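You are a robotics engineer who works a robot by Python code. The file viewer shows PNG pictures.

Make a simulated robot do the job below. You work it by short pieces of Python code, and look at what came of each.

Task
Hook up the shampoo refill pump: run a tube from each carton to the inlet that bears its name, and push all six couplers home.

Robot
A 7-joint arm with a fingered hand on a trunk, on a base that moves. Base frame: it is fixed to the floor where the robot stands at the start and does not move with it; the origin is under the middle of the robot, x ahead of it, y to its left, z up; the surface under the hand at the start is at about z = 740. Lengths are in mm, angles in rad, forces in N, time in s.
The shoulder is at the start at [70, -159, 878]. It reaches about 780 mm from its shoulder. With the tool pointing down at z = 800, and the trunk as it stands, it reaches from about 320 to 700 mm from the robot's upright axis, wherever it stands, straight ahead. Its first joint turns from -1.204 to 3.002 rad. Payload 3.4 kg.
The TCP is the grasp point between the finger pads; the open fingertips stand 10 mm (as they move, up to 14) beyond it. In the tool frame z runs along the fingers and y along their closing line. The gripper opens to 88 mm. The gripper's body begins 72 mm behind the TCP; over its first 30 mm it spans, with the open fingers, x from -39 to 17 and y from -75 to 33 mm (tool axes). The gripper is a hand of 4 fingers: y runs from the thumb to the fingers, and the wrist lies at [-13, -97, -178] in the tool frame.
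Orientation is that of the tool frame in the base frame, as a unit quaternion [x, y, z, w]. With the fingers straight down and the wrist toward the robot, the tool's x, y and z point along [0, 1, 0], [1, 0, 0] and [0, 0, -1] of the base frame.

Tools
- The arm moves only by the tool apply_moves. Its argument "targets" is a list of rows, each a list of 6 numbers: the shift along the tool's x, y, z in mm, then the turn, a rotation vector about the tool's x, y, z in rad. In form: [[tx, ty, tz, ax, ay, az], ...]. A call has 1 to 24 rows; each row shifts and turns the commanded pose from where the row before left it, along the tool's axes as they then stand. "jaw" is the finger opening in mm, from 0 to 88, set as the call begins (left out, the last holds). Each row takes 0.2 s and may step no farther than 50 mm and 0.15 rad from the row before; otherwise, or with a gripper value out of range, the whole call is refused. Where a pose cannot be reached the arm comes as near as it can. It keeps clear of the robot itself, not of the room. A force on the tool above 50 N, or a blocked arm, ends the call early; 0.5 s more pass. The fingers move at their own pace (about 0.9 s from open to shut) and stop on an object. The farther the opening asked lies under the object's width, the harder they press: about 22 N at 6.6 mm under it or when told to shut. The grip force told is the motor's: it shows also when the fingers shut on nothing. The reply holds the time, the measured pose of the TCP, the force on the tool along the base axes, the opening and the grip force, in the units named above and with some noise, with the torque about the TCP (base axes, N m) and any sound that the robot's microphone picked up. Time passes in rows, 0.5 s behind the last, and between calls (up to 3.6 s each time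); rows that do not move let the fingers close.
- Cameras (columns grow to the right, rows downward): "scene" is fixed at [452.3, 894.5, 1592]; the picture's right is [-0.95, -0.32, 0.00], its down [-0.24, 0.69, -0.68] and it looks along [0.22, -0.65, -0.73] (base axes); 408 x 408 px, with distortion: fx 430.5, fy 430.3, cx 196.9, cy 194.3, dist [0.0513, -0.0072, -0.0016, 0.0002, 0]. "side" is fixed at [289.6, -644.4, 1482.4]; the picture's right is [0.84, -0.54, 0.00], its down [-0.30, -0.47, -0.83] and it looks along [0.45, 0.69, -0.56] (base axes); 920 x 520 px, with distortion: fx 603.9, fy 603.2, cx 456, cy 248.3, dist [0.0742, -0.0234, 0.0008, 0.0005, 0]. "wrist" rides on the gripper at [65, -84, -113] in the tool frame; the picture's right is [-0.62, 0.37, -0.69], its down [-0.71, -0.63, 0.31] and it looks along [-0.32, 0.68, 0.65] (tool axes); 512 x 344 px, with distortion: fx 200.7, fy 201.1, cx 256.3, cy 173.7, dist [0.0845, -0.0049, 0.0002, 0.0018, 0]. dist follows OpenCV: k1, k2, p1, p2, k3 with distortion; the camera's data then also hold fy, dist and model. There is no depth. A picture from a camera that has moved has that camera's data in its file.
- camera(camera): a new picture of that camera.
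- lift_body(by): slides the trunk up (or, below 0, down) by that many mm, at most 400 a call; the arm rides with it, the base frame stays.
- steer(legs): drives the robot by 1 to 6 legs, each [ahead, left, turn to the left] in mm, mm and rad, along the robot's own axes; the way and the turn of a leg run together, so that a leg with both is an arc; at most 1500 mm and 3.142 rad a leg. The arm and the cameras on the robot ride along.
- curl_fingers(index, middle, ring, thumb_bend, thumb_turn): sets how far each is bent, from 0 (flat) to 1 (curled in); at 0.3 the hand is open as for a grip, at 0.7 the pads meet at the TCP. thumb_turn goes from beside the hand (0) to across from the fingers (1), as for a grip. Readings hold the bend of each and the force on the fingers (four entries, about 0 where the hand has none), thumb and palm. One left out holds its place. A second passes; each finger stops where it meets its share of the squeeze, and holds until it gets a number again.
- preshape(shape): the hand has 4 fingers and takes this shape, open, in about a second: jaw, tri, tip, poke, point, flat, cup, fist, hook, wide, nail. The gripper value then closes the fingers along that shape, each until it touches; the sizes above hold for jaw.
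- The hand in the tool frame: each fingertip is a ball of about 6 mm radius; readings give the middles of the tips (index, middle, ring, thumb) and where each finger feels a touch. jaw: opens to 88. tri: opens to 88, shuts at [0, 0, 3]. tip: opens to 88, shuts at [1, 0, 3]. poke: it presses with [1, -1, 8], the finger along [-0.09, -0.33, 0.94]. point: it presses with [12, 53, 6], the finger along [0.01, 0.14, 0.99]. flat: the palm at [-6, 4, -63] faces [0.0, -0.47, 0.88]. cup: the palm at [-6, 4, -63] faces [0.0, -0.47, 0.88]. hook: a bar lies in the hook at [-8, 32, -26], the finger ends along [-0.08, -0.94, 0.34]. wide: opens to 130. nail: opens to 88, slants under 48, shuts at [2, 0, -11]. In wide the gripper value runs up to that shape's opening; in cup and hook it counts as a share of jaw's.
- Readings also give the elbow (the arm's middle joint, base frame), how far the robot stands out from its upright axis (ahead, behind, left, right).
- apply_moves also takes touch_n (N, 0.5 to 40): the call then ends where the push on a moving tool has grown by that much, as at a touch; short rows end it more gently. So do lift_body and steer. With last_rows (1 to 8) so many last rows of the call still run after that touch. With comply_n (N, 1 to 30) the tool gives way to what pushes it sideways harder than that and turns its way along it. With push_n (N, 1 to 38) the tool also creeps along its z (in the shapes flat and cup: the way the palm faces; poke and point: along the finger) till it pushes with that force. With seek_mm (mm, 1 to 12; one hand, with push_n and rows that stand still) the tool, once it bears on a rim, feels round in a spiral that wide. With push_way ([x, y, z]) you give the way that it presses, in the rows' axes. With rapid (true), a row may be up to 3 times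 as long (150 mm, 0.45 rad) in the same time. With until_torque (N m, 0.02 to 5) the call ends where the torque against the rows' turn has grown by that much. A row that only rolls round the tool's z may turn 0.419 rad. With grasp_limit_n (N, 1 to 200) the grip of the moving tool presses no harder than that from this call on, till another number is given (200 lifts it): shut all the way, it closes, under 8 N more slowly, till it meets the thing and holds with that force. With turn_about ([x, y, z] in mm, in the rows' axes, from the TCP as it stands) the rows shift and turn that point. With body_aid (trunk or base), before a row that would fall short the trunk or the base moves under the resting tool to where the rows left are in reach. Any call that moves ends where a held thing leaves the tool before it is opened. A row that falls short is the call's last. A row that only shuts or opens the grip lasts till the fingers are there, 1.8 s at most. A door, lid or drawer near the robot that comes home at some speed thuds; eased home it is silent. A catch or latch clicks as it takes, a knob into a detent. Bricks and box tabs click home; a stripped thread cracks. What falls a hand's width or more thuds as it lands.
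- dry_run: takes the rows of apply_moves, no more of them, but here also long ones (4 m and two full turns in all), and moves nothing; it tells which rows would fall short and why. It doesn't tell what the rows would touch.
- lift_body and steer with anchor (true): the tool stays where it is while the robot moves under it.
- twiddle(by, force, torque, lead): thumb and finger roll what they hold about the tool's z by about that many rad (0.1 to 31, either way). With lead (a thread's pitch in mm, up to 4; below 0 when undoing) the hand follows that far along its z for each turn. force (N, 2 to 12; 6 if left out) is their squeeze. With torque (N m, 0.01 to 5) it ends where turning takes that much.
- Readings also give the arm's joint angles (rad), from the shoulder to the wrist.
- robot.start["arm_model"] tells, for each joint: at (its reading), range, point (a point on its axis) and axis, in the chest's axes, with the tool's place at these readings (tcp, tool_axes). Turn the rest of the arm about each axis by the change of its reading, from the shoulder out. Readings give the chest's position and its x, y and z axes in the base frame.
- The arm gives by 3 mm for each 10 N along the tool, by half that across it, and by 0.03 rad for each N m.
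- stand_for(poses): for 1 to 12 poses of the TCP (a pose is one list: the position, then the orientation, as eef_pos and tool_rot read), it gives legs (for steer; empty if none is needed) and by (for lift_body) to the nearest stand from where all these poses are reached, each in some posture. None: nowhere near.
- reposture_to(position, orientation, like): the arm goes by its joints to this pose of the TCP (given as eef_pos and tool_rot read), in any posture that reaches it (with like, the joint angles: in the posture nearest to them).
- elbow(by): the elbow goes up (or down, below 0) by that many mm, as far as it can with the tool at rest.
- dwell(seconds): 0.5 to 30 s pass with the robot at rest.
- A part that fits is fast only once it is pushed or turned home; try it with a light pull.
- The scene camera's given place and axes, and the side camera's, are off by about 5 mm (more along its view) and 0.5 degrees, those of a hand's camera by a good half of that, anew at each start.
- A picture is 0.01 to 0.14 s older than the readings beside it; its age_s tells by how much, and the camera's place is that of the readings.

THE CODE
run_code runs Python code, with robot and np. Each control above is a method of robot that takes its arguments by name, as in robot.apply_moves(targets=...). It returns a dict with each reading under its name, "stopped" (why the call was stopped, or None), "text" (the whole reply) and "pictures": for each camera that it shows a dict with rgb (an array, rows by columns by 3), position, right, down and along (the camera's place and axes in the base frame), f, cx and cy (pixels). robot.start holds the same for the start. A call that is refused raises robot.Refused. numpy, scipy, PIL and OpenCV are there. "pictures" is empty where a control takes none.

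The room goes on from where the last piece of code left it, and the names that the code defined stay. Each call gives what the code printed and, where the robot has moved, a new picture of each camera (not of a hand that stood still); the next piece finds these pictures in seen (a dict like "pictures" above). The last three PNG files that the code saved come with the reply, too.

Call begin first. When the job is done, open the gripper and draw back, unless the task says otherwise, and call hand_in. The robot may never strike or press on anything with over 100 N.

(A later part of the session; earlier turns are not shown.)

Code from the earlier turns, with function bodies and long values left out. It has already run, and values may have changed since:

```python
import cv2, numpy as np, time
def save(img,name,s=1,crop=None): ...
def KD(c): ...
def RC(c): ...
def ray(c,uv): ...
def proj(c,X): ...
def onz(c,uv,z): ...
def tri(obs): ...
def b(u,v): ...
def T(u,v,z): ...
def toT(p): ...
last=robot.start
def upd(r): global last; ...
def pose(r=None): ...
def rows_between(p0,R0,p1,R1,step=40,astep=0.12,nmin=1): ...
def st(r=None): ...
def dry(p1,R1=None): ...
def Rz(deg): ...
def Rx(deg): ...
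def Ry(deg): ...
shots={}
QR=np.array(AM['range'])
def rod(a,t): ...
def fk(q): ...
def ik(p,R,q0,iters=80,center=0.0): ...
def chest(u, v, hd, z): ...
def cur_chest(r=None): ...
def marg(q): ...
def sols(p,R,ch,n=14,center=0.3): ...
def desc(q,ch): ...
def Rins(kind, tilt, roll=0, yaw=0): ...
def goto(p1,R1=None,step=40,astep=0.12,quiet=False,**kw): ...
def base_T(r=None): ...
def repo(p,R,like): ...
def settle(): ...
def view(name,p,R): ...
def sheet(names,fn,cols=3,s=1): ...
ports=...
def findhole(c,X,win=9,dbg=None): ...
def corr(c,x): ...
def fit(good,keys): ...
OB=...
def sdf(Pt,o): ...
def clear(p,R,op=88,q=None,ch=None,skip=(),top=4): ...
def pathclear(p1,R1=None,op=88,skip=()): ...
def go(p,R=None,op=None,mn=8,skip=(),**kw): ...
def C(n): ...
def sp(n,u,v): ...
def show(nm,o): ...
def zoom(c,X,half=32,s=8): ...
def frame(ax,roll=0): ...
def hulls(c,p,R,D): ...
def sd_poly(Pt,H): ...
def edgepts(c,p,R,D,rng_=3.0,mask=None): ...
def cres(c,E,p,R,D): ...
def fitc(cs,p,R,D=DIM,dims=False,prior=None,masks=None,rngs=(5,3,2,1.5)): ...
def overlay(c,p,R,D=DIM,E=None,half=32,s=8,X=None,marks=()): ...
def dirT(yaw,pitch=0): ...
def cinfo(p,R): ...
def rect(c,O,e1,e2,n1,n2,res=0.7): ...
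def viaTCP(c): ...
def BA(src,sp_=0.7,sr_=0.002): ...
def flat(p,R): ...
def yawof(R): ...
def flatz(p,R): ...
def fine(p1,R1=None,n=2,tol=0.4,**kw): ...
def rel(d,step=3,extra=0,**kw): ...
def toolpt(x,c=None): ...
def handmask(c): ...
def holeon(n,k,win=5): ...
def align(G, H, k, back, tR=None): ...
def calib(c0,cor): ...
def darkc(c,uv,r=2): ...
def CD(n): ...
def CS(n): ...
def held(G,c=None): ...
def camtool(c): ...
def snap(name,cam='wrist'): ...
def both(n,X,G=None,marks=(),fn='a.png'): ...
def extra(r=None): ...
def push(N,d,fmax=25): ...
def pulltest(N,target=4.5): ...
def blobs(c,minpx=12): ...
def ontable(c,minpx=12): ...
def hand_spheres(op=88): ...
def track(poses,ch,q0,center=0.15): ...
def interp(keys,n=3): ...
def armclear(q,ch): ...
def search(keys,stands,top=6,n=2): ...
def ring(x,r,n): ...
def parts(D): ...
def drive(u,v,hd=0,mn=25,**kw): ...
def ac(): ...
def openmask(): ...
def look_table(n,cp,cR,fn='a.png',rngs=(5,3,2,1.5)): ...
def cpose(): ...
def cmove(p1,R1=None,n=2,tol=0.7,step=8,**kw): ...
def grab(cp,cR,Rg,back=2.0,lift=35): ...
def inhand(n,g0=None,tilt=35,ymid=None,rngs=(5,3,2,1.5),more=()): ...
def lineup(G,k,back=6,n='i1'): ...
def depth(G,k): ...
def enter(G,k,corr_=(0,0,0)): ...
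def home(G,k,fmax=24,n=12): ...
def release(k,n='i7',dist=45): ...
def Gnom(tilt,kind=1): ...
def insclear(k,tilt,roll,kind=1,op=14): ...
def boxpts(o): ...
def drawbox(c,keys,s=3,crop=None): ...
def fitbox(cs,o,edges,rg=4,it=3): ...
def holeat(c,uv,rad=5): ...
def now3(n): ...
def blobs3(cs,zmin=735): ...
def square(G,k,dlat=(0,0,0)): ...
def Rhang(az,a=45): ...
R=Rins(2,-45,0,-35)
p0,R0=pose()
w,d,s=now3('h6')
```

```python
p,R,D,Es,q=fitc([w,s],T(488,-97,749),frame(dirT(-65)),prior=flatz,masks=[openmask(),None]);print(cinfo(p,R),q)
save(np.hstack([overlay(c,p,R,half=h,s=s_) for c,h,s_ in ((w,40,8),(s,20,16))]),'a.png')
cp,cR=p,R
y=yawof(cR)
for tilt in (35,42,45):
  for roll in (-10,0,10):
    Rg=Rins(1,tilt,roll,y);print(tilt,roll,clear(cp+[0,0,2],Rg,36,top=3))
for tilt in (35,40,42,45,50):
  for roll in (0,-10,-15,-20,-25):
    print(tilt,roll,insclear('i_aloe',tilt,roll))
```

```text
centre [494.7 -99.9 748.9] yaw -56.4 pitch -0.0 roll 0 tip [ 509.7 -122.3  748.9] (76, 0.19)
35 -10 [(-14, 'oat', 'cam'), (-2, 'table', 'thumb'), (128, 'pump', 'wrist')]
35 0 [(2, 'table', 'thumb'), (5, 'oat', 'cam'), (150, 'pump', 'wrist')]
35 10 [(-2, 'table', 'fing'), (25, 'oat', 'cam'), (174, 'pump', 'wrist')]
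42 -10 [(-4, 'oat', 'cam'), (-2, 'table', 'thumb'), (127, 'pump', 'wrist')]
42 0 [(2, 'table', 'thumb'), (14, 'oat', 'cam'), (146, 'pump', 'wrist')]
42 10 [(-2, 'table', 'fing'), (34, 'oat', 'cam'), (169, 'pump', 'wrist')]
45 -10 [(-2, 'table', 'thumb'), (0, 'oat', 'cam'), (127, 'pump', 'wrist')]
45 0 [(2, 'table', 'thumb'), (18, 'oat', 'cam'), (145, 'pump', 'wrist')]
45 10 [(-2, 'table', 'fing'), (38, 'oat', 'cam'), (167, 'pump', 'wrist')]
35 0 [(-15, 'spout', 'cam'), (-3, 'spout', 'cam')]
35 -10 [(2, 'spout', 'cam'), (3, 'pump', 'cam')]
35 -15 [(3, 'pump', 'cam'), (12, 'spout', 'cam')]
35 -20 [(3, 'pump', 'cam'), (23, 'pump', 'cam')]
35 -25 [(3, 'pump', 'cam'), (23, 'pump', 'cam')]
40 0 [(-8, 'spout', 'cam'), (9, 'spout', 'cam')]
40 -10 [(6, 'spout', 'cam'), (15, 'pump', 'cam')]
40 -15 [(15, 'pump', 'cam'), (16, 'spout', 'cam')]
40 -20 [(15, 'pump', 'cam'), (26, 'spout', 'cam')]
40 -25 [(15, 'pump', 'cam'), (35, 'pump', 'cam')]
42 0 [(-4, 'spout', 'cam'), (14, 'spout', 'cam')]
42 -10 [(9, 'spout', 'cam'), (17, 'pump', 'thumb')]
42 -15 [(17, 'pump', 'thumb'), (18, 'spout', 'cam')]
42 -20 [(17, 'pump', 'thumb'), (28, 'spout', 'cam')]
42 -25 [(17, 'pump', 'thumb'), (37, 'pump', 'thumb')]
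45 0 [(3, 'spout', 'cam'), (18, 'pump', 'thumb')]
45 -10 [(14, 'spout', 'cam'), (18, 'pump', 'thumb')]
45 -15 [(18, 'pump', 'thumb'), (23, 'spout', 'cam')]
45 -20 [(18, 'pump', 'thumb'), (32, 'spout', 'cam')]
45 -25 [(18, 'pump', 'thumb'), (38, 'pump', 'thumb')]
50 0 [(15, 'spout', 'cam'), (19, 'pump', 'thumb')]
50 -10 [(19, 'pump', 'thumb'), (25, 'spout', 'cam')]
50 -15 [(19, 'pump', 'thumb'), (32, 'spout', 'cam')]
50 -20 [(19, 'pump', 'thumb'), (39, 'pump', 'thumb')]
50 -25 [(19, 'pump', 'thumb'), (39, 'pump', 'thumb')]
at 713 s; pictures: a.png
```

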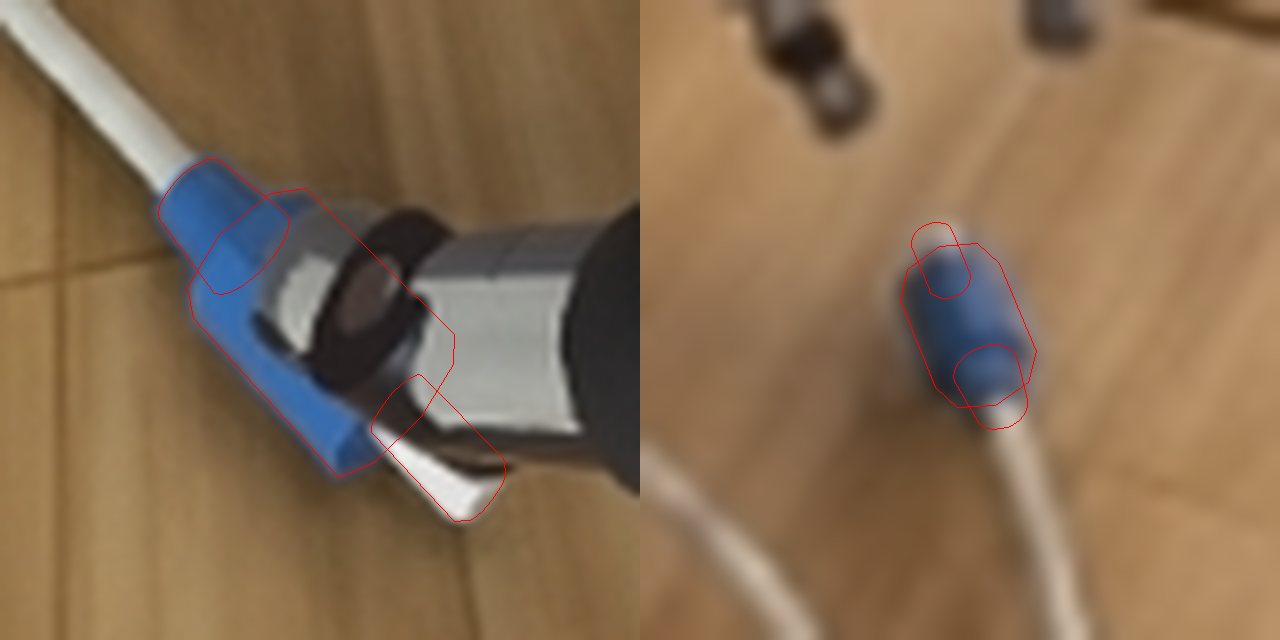

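```python
OB['oatcpl']=[565,2.5,27,11,770,800,0];OB['oattube']=[510,3,30,6,740,785,0]
Rg=Rins(1,45,3,y);print(clear(cp+[0,0,2],Rg,36,top=4))
Ri=Rins(1,45,-17,0)
pi_,Ri_=align(Gnom(45,1),ports['i_aloe'],'i_aloe',-14,Ri)
keys=[(cp+[0,0,90],Rg),(cp,Rg),(cp+[0,0,110]+T(-20,30,0),Rg),(T(500,150,860),Rins(1,45,-10,-25)),(pi_-dirT(0)*60,Ri),(pi_,Ri)]
stands=[(u,v,hd,z) for u in (0,50,100) for v in (300,400,500,600) for hd in (0,-20,-40) for z in (950,1070)]
import time;t0=time.time()
out=search(keys,stands,top=10);print(time.time()-t0)
```

```text
[(1, 'table', 'fing'), (2, 'oattube', 'palm'), (22, 'oatcpl', 'wrist'), (23, 'oat', 'cam')]
0.50 (50, 500, -20, 950) m 0.50 ac 50 [ 2.13  0.53  0.47  1.17  1.43  1.35 -0.14] [ 1.99  0.14  0.78  1.59  0.87  1.42 -0.1 ]
0.48 (0, 400, 0, 1070) m 0.48 ac 50 [2.05 0.78 0.33 1.4  1.34 1.38 0.28] [1.73 0.11 0.56 1.35 0.97 1.42 0.14]
0.47 (50, 500, -20, 1070) m 0.47 ac 50 [1.8  0.56 0.62 1.08 1.25 1.29 0.02] [1.66 0.08 0.75 1.39 0.68 1.41 0.02]
0.47 (0, 500, 0, 1070) m 0.60 ac 50 [1.96 0.83 0.26 1.07 1.4  1.17 0.03] [1.81 0.27 0.39 1.44 0.88 1.25 0.2 ]
0.42 (100, 500, -20, 1070) m 0.42 ac 50 [1.96 0.68 0.49 1.37 1.19 1.29 0.15] [1.76 0.1  0.64 1.65 0.71 1.48 0.19]
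0.41 (50, 400, 0, 1070) m 0.41 ac 50 [2.18 0.98 0.34 1.65 1.16 1.5  0.35] [1.83 0.09 0.49 1.6  1.02 1.47 0.32]
0.40 (100, 600, -20, 950) m 0.40 ac 50 [ 1.99  0.8   0.75  0.99  1.14  1.31 -0.38] [ 2.1   0.43  0.62  1.83  0.7   1.32 -0.06]
0.39 (0, 400, 0, 950) m 0.39 ac 50 [2.38 0.81 0.3  1.47 1.38 1.55 0.08] [2.06 0.17 0.59 1.55 1.11 1.45 0.  ]
0.39 (50, 500, 0, 1070) m 0.39 ac 50 [1.93 1.22 0.7  1.36 0.92 1.45 0.02] [1.91 0.25 0.29 1.69 0.88 1.31 0.38]
0.38 (0, 500, 0, 950) m 0.38 ac 50 [ 2.14  1.06  0.69  1.16  1.05  1.55 -0.24] [2.15 0.35 0.41 1.64 0.98 1.28 0.02]
93.20449805259705
at 713 s; pictures: none, as the robot has not moved
```

```python
go(T(490,-115,900),Rins(2,-35,0,-50),step=25)
go(T(420,-110,1050),Rins(2,-15,15,-75),step=25);ac()
drive(0,480);st();print(base_T())
ch=cur_chest()
Rg=Rins(1,44,3,y)
ph=T(430,60,1090)
for q in sols(ph,Rg,ch): print(desc(q,ch))
```

```text
t 714.0 T [ 489.  -114.7  899.9] F_T [-0.2 -0.2  0.1] tq [ 0.  0. 10.] open 33.5 gf 0.1 stop None q [1.99, 1.185, 0.93, 1.524, -0.52, -1.045, -0.569]
t 716.0 T [ 420.6 -110.2 1050.4] F_T [-0.1 -0.5 -0.7] tq [ -2.  10. -50.] open 33.5 gf 0.0 stop None q [2.543, 1.714, 1.129, 2.295, -1.445, -1.105, 0.471]
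   clear [(187, 'oat', 'fing'), (281, 'oatcpl', 'fing'), (283, 'oattube', 'fing'), (295, 'table', 'thumb')] elbow [  84.  -339.5 1048.9]
base [  4.9 481.9  -0.3] None
t 718.7 T [ 411.1  270.3 1050. ] F_T [-0.7  0.1 -0.8] tq [-5. 30. 30.] open 33.5 gf 0.0 stop None q [2.543, 1.714, 1.127, 2.295, -1.443, -1.105, 0.469]
(np.float64(4.883473486967101), np.float64(481.9237301552001), np.float64(-0.2683951786847481))
q [ 2.8  -0.14 -0.44  1.8  -0.76 -1.06  2.86] m 0.14 elbow [ 191.  349. 1322.] wrist [ 432.  220. 1214.]
at 719 s; pictures: scene, wrist, side
```

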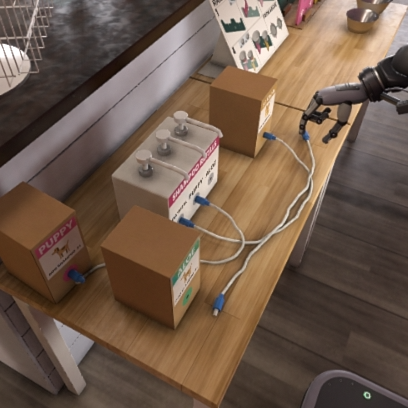

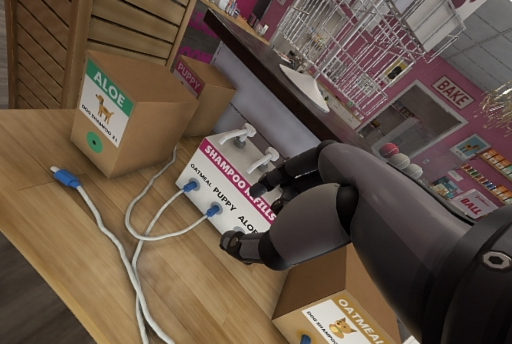

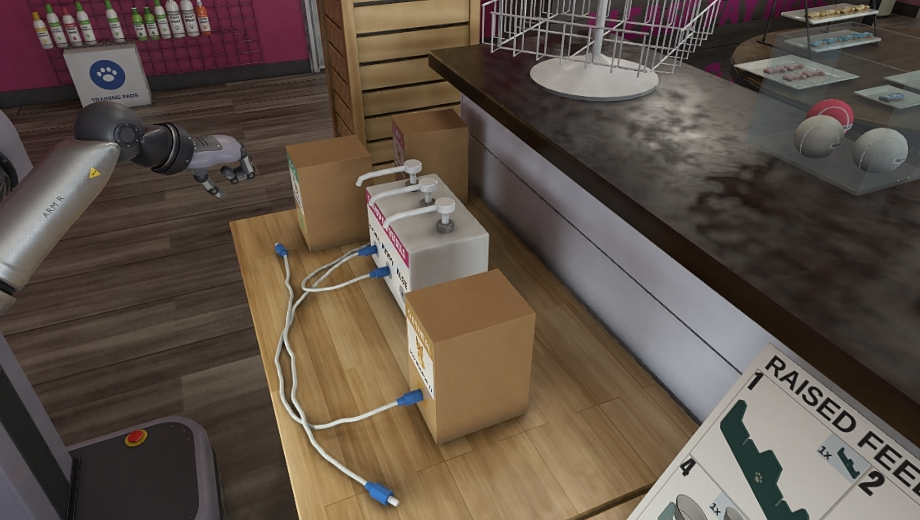

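```python
print(QR.T)
c,Rc=ch;q0=np.array(last['joint angles'])
for ph,Rh in ((T(440,-40,1000),Rg),(T(420,-60,1030),Rins(1,55,3,-50)),(T(480,100,1050),Rins(1,60,0,-20)),(T(450,50,1080),Rins(1,70,0,-35))):
    q,e=ik(Rc.T@(ph-c),Rc.T@Rh,np.array([1.96,0.83,0.26,1.07,1.4,1.17,0.03]),80,0.3);print(e,desc(q,ch))
    worst=(999,)
    for f in np.linspace(0,1,21):
        qq=q0+(q-q0)*f;F=fk(qq);pp=Rc@F[0]+c;RR=Rc@F[1]
        worst=min(worst,clear(pp,RR,36,qq,ch,top=1)[0]+(round(f,2),toT(pp).round().tolist()))
    print('  ',worst)
```

```text
[[-1.2 -0.4 -2.6  0.  -2.9 -2.  -3. ]
 [ 3.   2.6  2.6  2.5  2.9  2.   3. ]]
6.007770122151668e-16 q [ 2.67  0.38 -0.33  1.68  1.83  1.1   0.  ] m 0.30 elbow [ 212.  208. 1284.] wrist [ 442.  121. 1124.]
   (2, 'spout', 'fing', np.float64(0.65), [607.0, 232.0, 979.0])
1.1039535254789008e-15 q [ 2.69  0.15 -0.59  1.88  1.72  0.74  0.22] m 0.27 elbow [ 213.  265. 1305.] wrist [ 392.  116. 1127.]
   (57, 'oat', 'fing', np.float64(0.8), [535.0, 111.0, 911.0])
4.884434317555934e-16 q [ 2.94  0.14 -0.21  2.22  1.22  0.86  0.48] m 0.03 elbow [ 155.  277. 1334.] wrist [ 362.  246. 1128.]
   (61, 'spout', 'fing', np.float64(0.8), [538.0, 294.0, 992.0])
5.992853584778548e-16 q [ 2.89  0.03 -0.32  2.19  1.3   0.94  0.67] m 0.08 elbow [ 168.  304. 1332.] wrist [ 365.  228. 1129.]
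   (58, 'spout', 'fing', np.float64(0.75), [541.0, 293.0, 973.0])
at 719 s; pictures: none, as the robot has not moved
```

```python
upd(robot.lift_body(by=135));st()
ch=cur_chest();c,Rc=ch;q0=np.array(last['joint angles'])
ph,Rh=T(420,-60,1165),Rins(1,55,3,-50)
q,e=ik(Rc.T@(ph-c),Rc.T@Rh,np.array([2.69,0.15,-0.59,1.88,1.72,0.74,0.22]),80,0.3);print(e,desc(q,ch))
try:
    repo(ph,Rh,q);ac();extra()
except robot.Refused as ex: print('refused',ex)
```

```text
t 721.0 T [ 410.5  268.5 1184.7] F_T [-0.   0.2 -0.3] tq [-15.  28. -20.] open 33.5 gf 0.0 stop None q [2.569, 1.721, 1.096, 2.299, -1.45, -1.107, 0.469]
5.870335268537246e-16 q [ 2.69  0.15 -0.58  1.88  1.72  0.74  0.23] m 0.27 elbow [ 212.  263. 1441.] wrist [ 392.  116. 1262.]
t 725.2 T [ 419.3  -61.7 1164.8] F_T [-0.8 -0.1  0.1] tq [  2. -10.  30.] open 33.6 gf 0.0 stop None q [2.714, 0.169, -0.565, 1.88, 1.693, 0.771, 0.225]
   clear [(264, 'oat', 'thumb'), (333, 'spout', 'forearm'), (373, 'oatcpl', 'thumb'), (377, 'oattube', 'thumb')] elbow [ 208.2  262.2 1440. ]
   | finger forces: [0.0, 0.0, 0.0, 0.1, 0.0, 0.0] ; fingertips: [[-0.4, 22.8, 4.5], [-6.3, -2.7, -40.3], [-21.6, -6.2, -46.7], [-0.2, -23.8, 2.0]]
at 725 s; pictures: scene, wrist, side
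```

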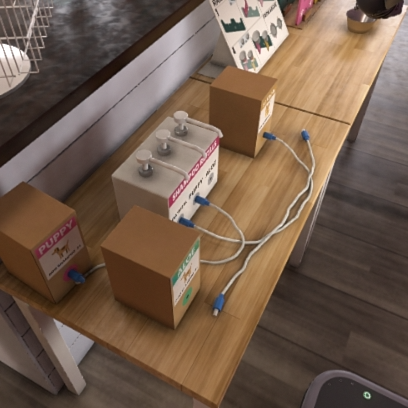

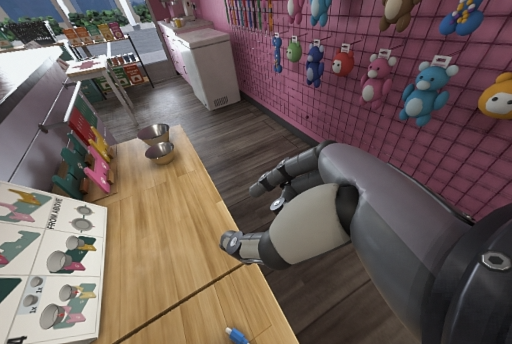

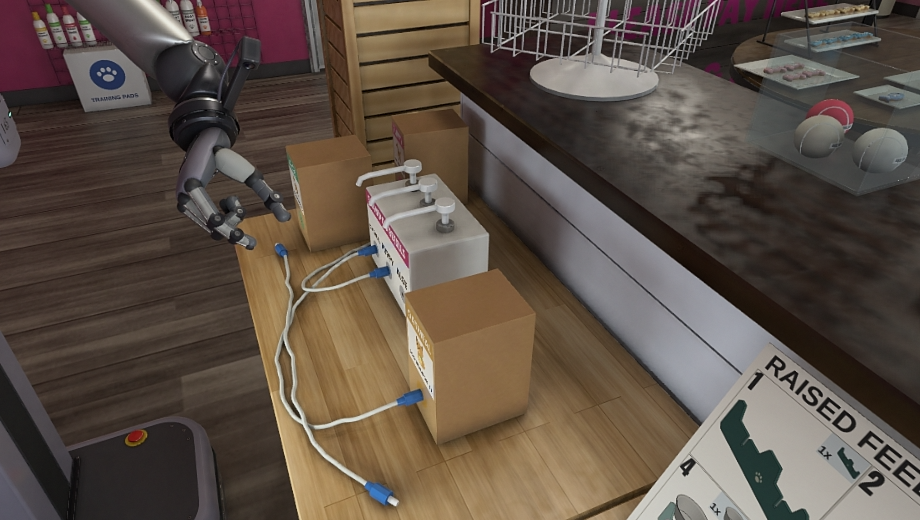

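```python
upd(robot.lift_body(by=-150));st()
go(T(460,-85,860),Rg,step=25);ac()
go(cp+[0,0,26]-cR[:,0]*12,Rg,step=10);ac()
cp,cR=look_table('k1',cp,cR)
```

```text
t 727.4 T [ 419.9  -59.2 1014.5] F_T [-0.5  0.2  0.7] tq [ 31.  -5. -30.] open 33.6 gf 0.0 stop None q [2.714, 0.162, -0.571, 1.88, 1.703, 0.764, 0.215]
t 729.4 T [460.  -86.3 859.7] F_T [-0.3 -0.1  0.3] tq [11. -8.  0.] open 33.6 gf 0.0 stop None q [2.239, 0.433, -0.363, 1.456, 1.848, 0.86, 0.136]
   clear [(73, 'oat', 'cam'), (95, 'oattube', 'thumb'), (99, 'oatcpl', 'thumb'), (110, 'table', 'fing')] elbow [ 285.5  196.7 1185.5]
t 732.5 T [491.  -88.5 774.9] F_T [ 0.2 -0.2  0. ] tq [-20.  -3. -10.] open 33.6 gf 0.0 stop None q [1.892, 0.466, -0.225, 1.159, 1.897, 0.857, 0.154]
   clear [(25, 'table', 'fing'), (26, 'oat', 'cam'), (27, 'oattube', 'palm'), (33, 'oatcpl', 'thumb')] elbow [ 316.4  189.1 1106. ]
centre [ 495.2 -100.7  748.9] yaw -56.8 pitch 0.0 roll 1 tip [ 510.  -123.3  748.9] (106, 0.19)
reading minus camera-derived TCP [1.7 1.2 0.1]
at 732 s; pictures: scene, wrist, side, a.png
```

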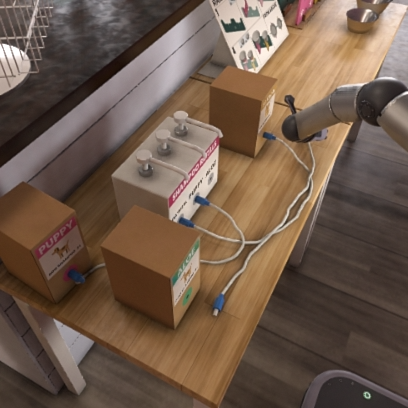

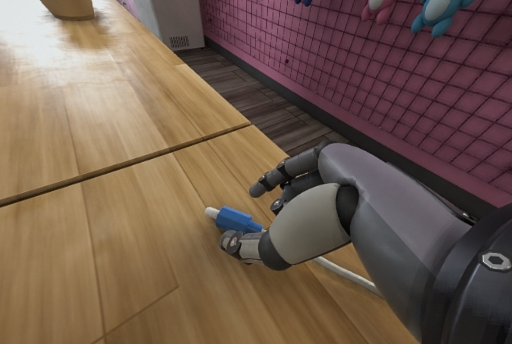

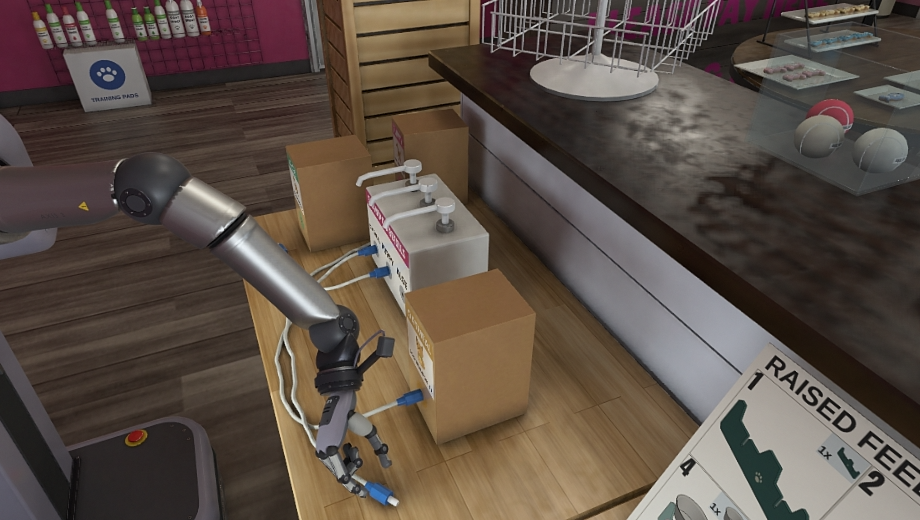

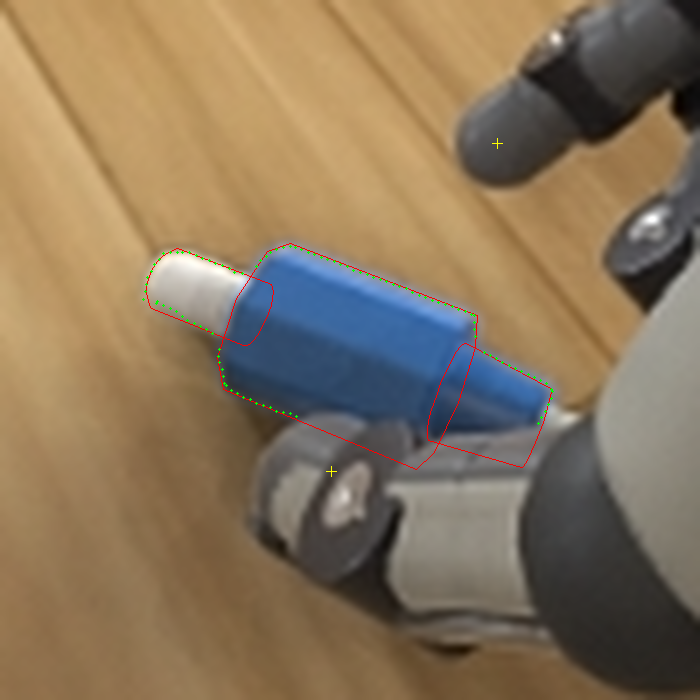

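```python
Rg=Rins(1,44,1,yawof(cR))
grab(cp,cR,Rg,back=2.0,lift=35)
G,p,R,E=inhand('g3',tilt=44)
save(np.hstack([zoom(C('g2'),C('g2')['tp'],40,8)[0],overlay(C('g3'),p,R,E=E,half=40,s=8)]),'a.png')
```

```text
grasp clear [(2, 'oattube', 'palm'), (2, 'table', 'fing'), (19, 'oat', 'cam')]
  cam TCP [492.5 -97.4 760.2] target [493.1 -97.5 760.1] F [ 0.5 -1.  -0.1]
  cam TCP [493.6 -98.3 750.2] target [493.1 -97.5 751.1] F [0.6 0.7 0.1]
   | finger forces: [0.1, 0.0, 0.0, 0.0, 0.0, 0.0] ; fingertips: [[-0.4, 22.8, 4.5], [-6.3, -2.7, -40.3], [-21.6, -6.2, -46.7], [-0.2, -23.8, 2.0]]
t 739.6 T [494.2 -98.2 749.8] F_T [-0.1  0.5  0.4] tq [21. -7. 30.] open 6.5 gf 10.1 stop None q [1.758, 0.485, -0.169, 1.005, 1.923, 0.894, 0.094]
   | mean force: [-0.01, -0.05, 0.55] ; finger forces: [11.1, 0.0, 0.1, 0.1, 11.7, 0.0] ; fingertips: [[1.8, 11.2, 4.2], [-6.7, -2.5, -48.3], [-21.7, -5.0, -52.4], [-0.2, -13.3, 3.5]] ; touch: [[1.9, 6.8, 4.4], -, -, [-0.6, -10.5, 3.9]]
t 741.2 T [495.2 -98.7 784.9] F_T [-0.5 -0.6 -0.5] tq [-23.  17.   0.] open 6.1 gf 9.8 stop None q [1.88, 0.489, -0.197, 1.089, 1.902, 0.913, 0.072]
g3 in hand: centre [ 2.1 -1.1  6.3] tilt 41.6 side -8.9 (113, 0.11) | centre [ 498.6 -101.2  781.3] yaw -47.8 pitch 2.3 roll 2 tip [ 516.7 -121.2  782.4]
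at 741 s; pictures: scene, wrist, side, a.png
```

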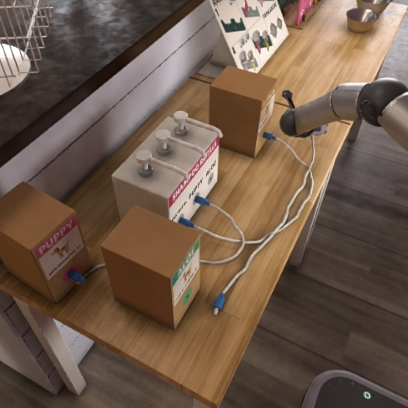

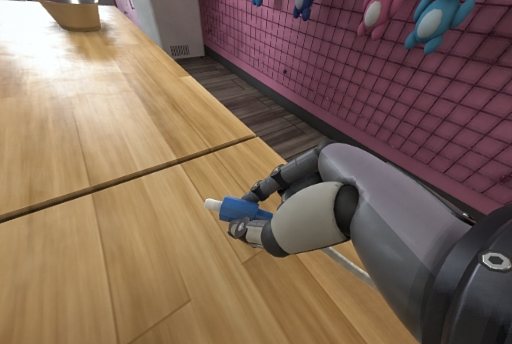

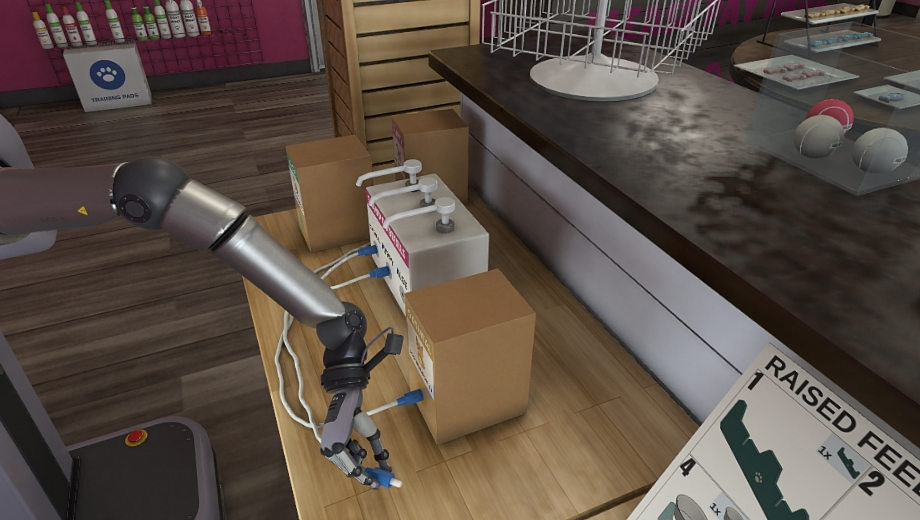

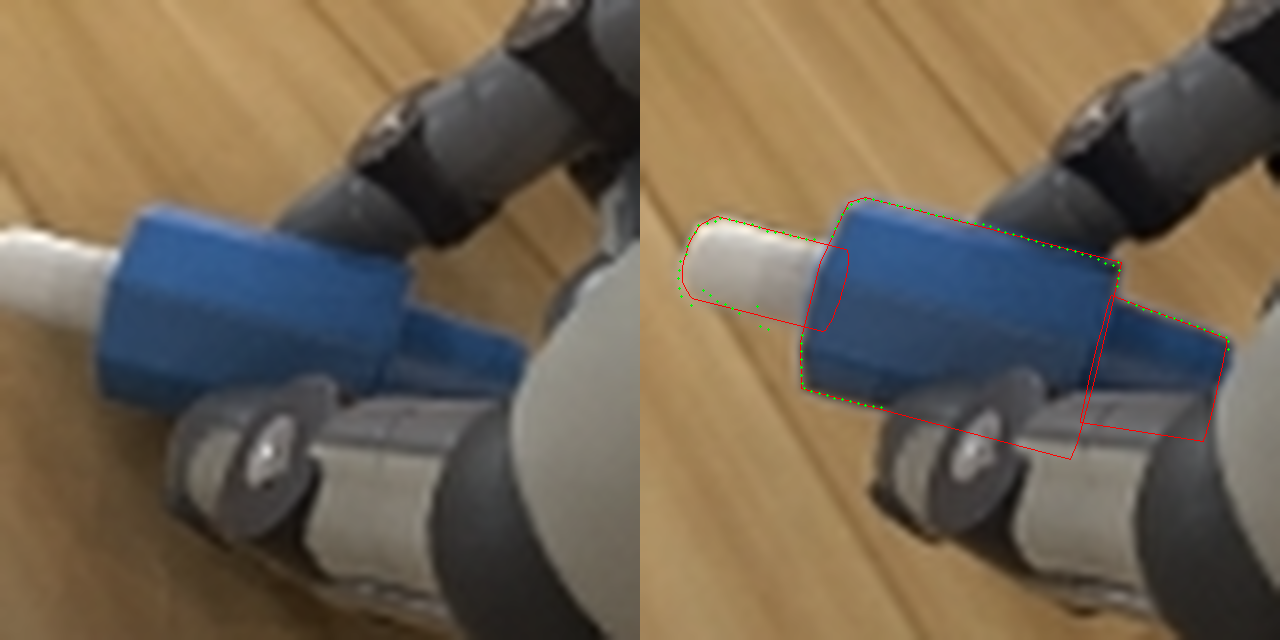

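```python
Rg2=Rins(1,43,0,-48)
cmove(T(488,-92,762),Rg2,touch_n=4)
cmove(T(488,-92,751.5),Rg2,step=2,touch_n=2.5)
upd(robot.apply_moves(targets=[[0]*6]*3,jaw=24))
upd(robot.apply_moves(targets=[[0]*6]*3,jaw=36));st()
rel(T(0,0,22)-dirT(-48)*8,step=6)
cp,cR=look_table('k2',T(491,-95,749),frame(dirT(-42)))
```

```text
cam TCP [489.2 -92.5 762.3] target [488. -92. 762.] F [ 0.5  0.4 -0.1]
  cam TCP [488.6 -92.9 751.5] target [488.  -92.  751.5] F [ 1.1 -0.3 -0.1]
t 748.8 T [490.3 -91.3 751.1] F_T [-0.5  0.4 -0.6] tq [ -8. -11. -20.] open 34.9 gf 0.1 stop None q [1.836, 0.44, -0.278, 1.19, 1.803, 0.735, 0.168]
centre [492.8 -99.6 748.9] yaw -56.0 pitch -0.0 roll 4 tip [ 507.9 -122.   748.9] (110, 0.12)
reading minus camera-derived TCP [1.5 1.4 0.6]
at 750 s; pictures: scene, wrist, side, a.png
```

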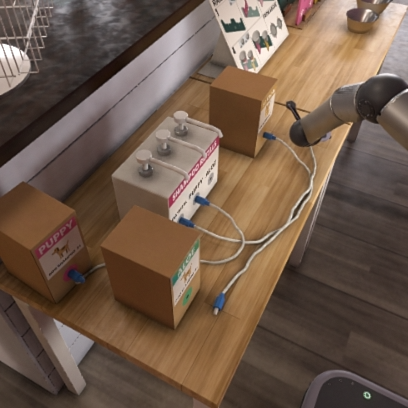

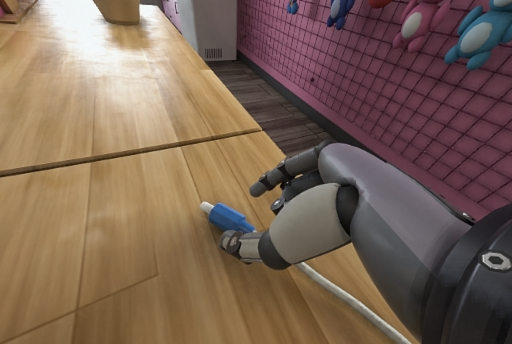

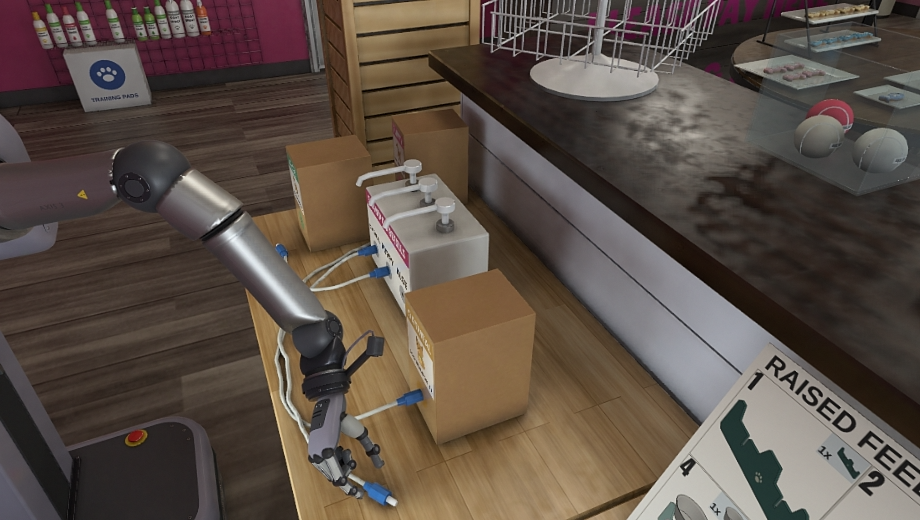

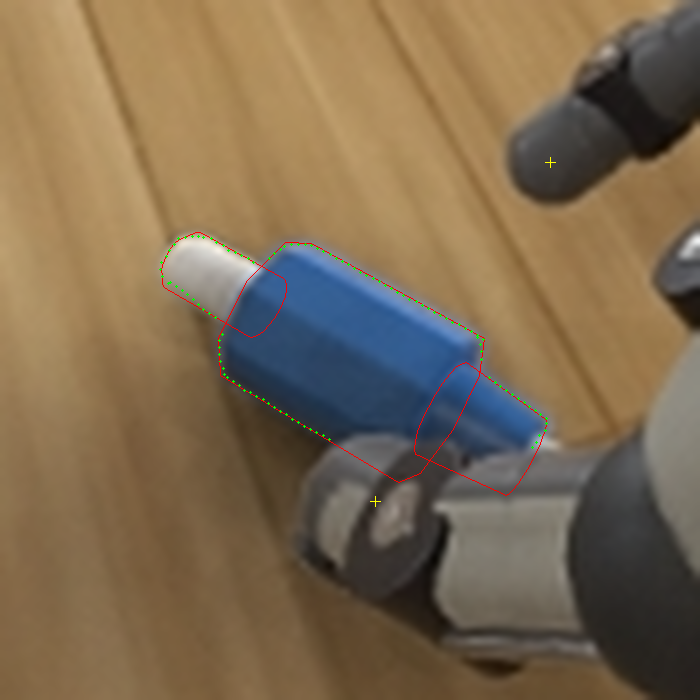

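```python
Rg=Rins(1,43,1,yawof(cR)-2)
grab(cp,cR,Rg,back=1.0,lift=0)
G,p,R,E=inhand('g2',tilt=43)
```

```text
grasp clear [(2, 'table', 'fing'), (4, 'oattube', 'palm'), (18, 'oat', 'cam')]
  cam TCP [491.  -96.7 761.2] target [491.2 -97.2 760.2] F [ 1.4  0.9 -0.4]
  cam TCP [490.8 -97.2 749.6] target [491.2 -97.2 751.2] F [0.3 0.  0.7]
   | finger forces: [0.4, 0.0, 0.0, 0.0, 0.0, 0.1] ; fingertips: [[-0.5, 23.1, 4.0], [-6.4, -2.0, -39.3], [-21.5, -6.5, -46.1], [-1.0, -24.1, 3.4]] ; touch: [[-2.8, 25.6, 9.7], -, -, -]
t 757.8 T [490.8 -95.3 750.7] F_T [-0.7  1.4  1.1] tq [ 17.  23. -10.] open 11.3 gf 9.9 stop None q [1.751, 0.489, -0.157, 0.983, 1.958, 0.927, 0.058]
   | mean force: [-0.37, -0.19, 0.63] ; finger forces: [9.4, 0.1, 0.0, 0.0, 9.6, 0.0] ; fingertips: [[0.1, 11.5, 4.0], [-6.6, -1.5, -46.2], [-21.2, -6.1, -50.9], [-0.1, -14.1, 3.0]] ; touch: [[-0.4, 6.6, 3.5], -, -, [0.3, -10.5, 2.6]]
g2 in hand: centre [ 1.3 -0.8  5.9] tilt 43.4 side -2.0 (110, 0.12) | centre [ 494.  -101.   746.3] yaw -56.1 pitch -0.5 roll 2 tip [ 509.  -123.4  746. ]
at 758 s; pictures: scene, wrist, side
```

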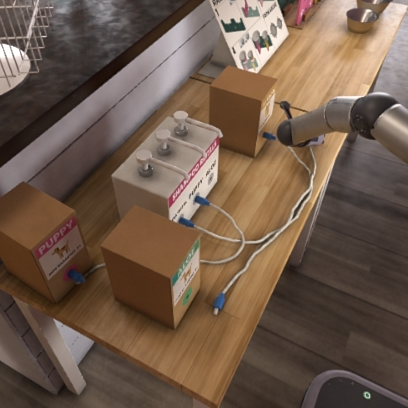

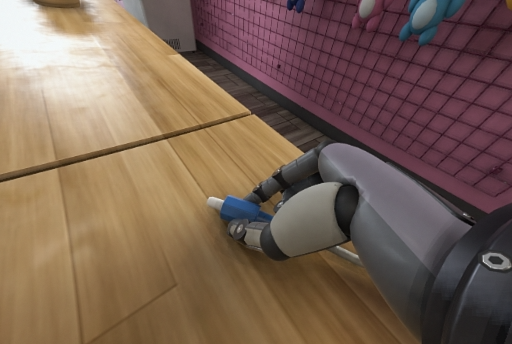

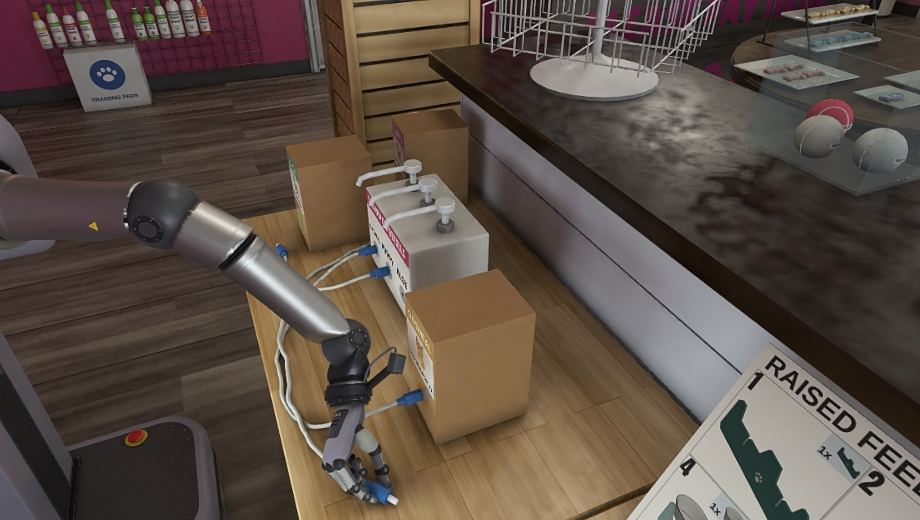

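```python
print(last['text'])
upd(robot.apply_moves(targets=[[0]*6]*4,jaw=0,grasp_limit_n=200));st();extra()
```

```text
time_s: 757.8
eef_pos: [468.9, -173.4, 750.7]
tool_rot: [0.773, -0.519, 0.306, 0.198]
ft_force: [-0.5, 1.5, 1.1]
mean force: [-0.37, -0.19, 0.63]
torque: [0.02, 0.02, -0.01]
opening: 11.3
grasp_force: 9.9
shape: tip
bend: [0.65, 0.98, 0.99, 0.63, 1.0]
finger forces: [9.4, 0.1, 0.0, 0.0, 9.6, 0.0]
fingertips: [[0.1, 11.5, 4.0], [-6.6, -1.5, -46.2], [-21.2, -6.1, -50.9], [-0.1, -14.1, 3.0]]
touch: [[-0.4, 6.6, 3.5], -, -, [0.3, -10.5, 2.6]]
joint angles: [1.751, 0.489, -0.157, 0.983, 1.958, 0.927, 0.058]
elbow: [341.6, 132.2, 1066.1]
joints allow a turn about the tool's z of: [3.142, -6.283]
trunk travel left (down, up): [-676.0, 164.0]
robot x, y, heading: [82.7, 474.9, -0.167]
stands out: [569.0, 259.0, 263.0, 592.0]
chest position: [81.5, 470.8, 1053.2]
chest axes: [[0.9866, -0.1633, -0.0008], [0.1633, 0.9866, 0.0016], [0.0006, -0.0017, 1.0]]
t 758.9 T [490.7 -95.5 750.7] F_T [-0.3  1.   0.5] tq [-5. 30. 10.] open 11.7 gf 9.6 stop None q [1.751, 0.489, -0.157, 0.983, 1.958, 0.927, 0.059]
   | mean force: [0.27, -0.04, 0.17] ; finger forces: [9.5, 0.0, 0.1, 0.0, 9.5, 0.0] ; fingertips: [[0.1, 11.5, 4.0], [-7.0, -1.5, -49.4], [-21.0, -4.4, -55.5], [-0.1, -14.1, 3.0]] ; touch: [[0.5, 7.1, 4.5], -, -, [0.4, -10.2, 2.8]]
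at 759 s; pictures: scene, wrist, side
```

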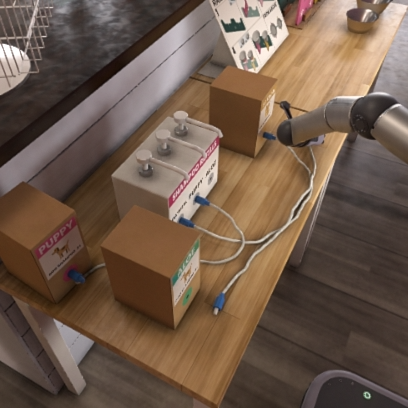

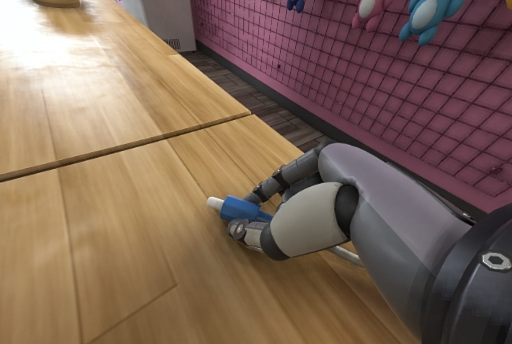

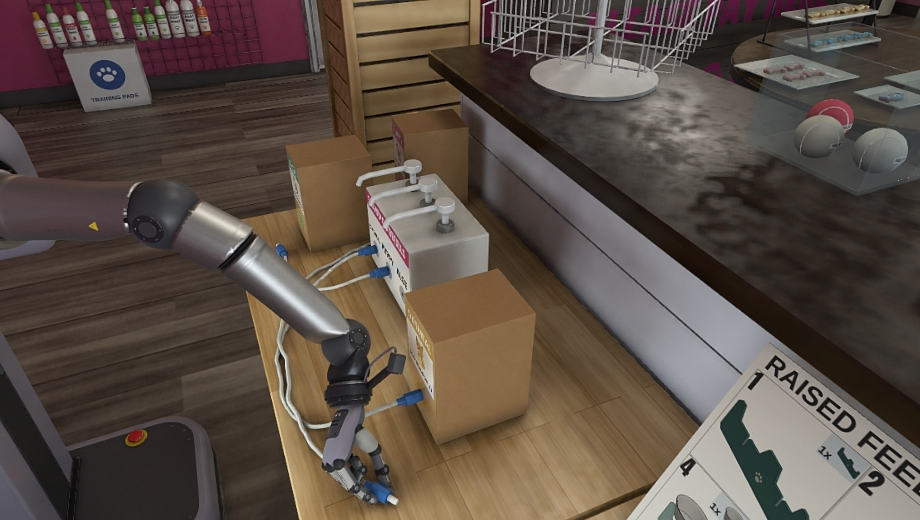

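```python
print([k for k in shots if not k.endswith(('s','c'))])
ims=[]
for n in ('i0','i1','g2'):
    if n in shots:
        g,p_,R_,E=inhand(n,tilt=40,ymid=-0.8);ims.append(overlay(C(n),p_,R_,half=40,s=8,X=C(n)['tp']))
save(np.hstack(ims),'a.png')
snap('k3');snap('k3s','side')
p_,R_,D,Es,q=fitc([C('k3'),CD('k3s')],cp,cR,prior=flatz,masks=[handmask(C('k3')),None]);c=C('k3');print(cinfo(p_,R_),q,c['tR'].T@(p_-c['tp']),toT(c['tp']))
```

```text
['hi1', 'hi2', 'pump1', 't1R_a', 'c0', 'c1', 'c2', 'c3', 'c4', 'c5', 'c6', 'tmp', 'L0', 'L1', 'L2', 'L3', 'h', 'h2', 'h3', 'M0', 'M1', 'M2', 'M3', 'g0', 'g1', 'g2', 'g3', 'i0', 'i1', 'i2', 'i3', 'i4', 'i5', 'i6', 'i7', 'k0', 'k1', 'k2', 'k3', 'k4', 'u0', 'h0', 'h1', 'h4', 'h5', 'h6', 'i8', 'd0', 'd1', 'd2', 'd3', 'w0', 'w1', 'w2', 'z0']
i0 in hand: centre [ 1.5 -0.7  5.5] tilt 44.7 side -2.2 (104, 0.13) | centre [574.4 318.2 793.1] yaw 2.5 pitch -0.3 roll -11 tip [601.3 319.4 792.9]
i1 in hand: centre [ 3.6 -1.7  4.7] tilt 30.2 side -10.9 (72, 0.15) | centre [612.6 320.  792.3] yaw 11.9 pitch 11.0 roll -8 tip [638.5 325.5 797.4]
g2 in hand: centre [ 1.2 -0.7  6.1] tilt 43.4 side -2.0 (109, 0.12) | centre [ 493.9 -101.1  746.1] yaw -56.1 pitch -0.6 roll 2 tip [ 509.  -123.5  745.8]
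centre [ 494.  -100.5  746.8] yaw -56.0 pitch -0.2 roll 2 tip [ 509.1 -122.9  746.7] (184, 0.21) [ 1.3 -1.1  5.3] [490.6 -97.2 749.7]
at 759 s; pictures: a.png
```

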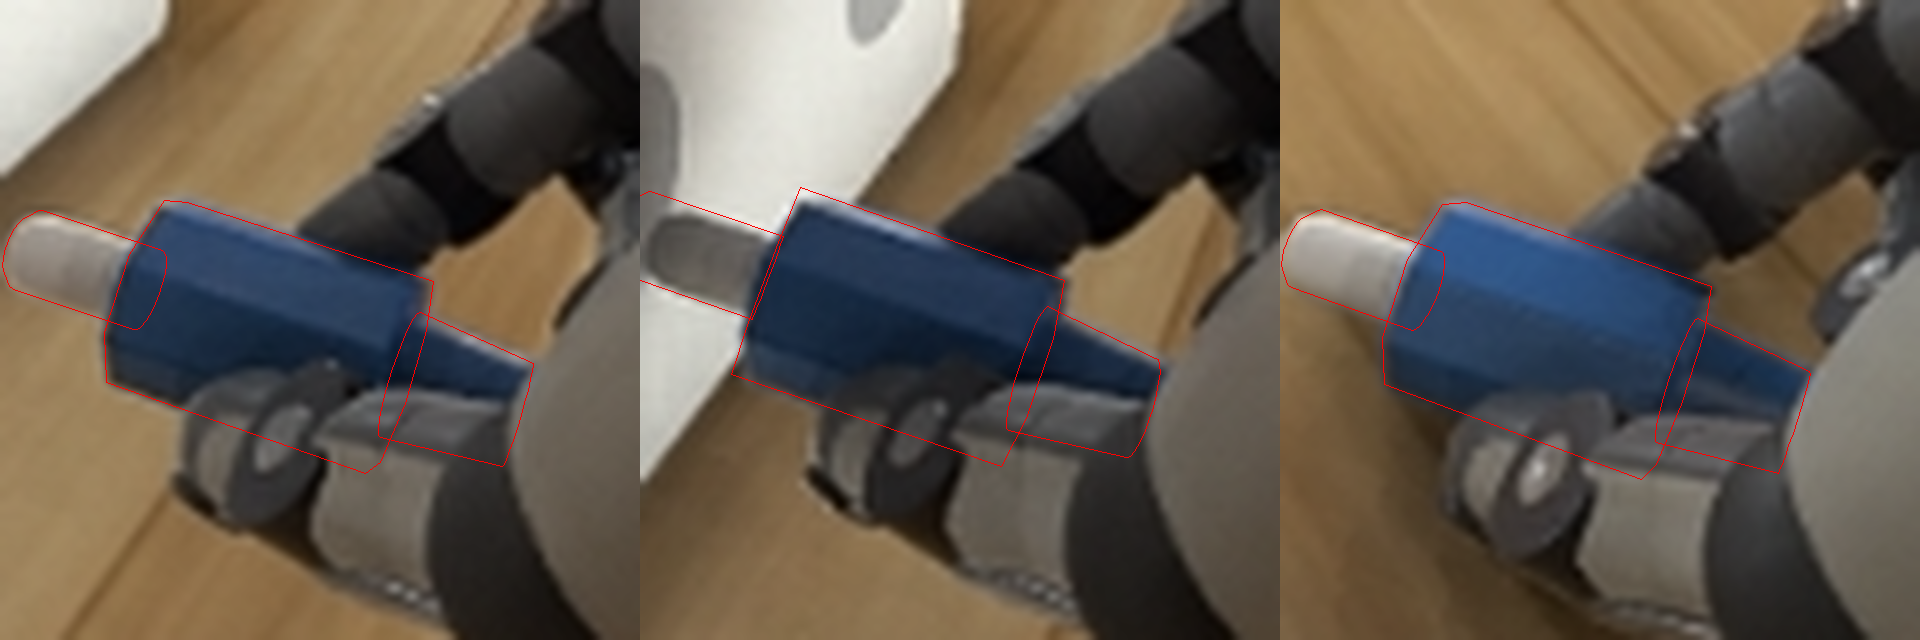

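```python
upd(robot.apply_moves(targets=[[0]*6]*3,jaw=26));extra()
rel(dirT(-56)*2.0+np.array([0,0,0.6]),step=1,extra=1)
upd(robot.apply_moves(targets=[[0]*6]*6,jaw=0));st();extra()
snap('g2');G,p,R,E=inhand('g2',tilt=43)
```

```text
| mean force: [0.3, 0.08, 0.31] ; finger forces: [0.7, 0.0, 0.1, 0.0, 0.0, 0.1] ; fingertips: [[-0.1, 19.6, 2.9], [-6.8, -3.3, -39.7], [-20.7, -6.7, -47.5], [-0.2, -19.8, 3.2]] ; touch: [[-4.1, 19.2, 8.6], -, -, -]
t 764.1 T [493.4 -96.1 750.8] F_T [-0.2 -0.   0.4] tq [ 0.  0. 10.] open 8.1 gf 10.1 stop None q [1.745, 0.494, -0.152, 0.967, 1.962, 0.929, 0.047]
   | mean force: [0.0, 0.0, 0.3] ; finger forces: [10.7, 0.0, 0.0, 0.0, 10.6, 0.1] ; fingertips: [[0.1, 12.8, 4.1], [-6.8, -2.2, -48.1], [-21.3, -5.2, -53.3], [-0.7, -12.2, 2.5]] ; touch: [[0.3, 8.9, 4.4], -, -, [-0.3, -8.4, 3.3]]
g2 in hand: centre [-0.3 -0.   2.9] tilt 44.2 side -2.1 (103, 0.16) | centre [ 493.9 -100.   747.4] yaw -56.2 pitch -1.4 roll 6 tip [ 509.  -122.4  746.8]
at 764 s; pictures: scene, wrist, side
```

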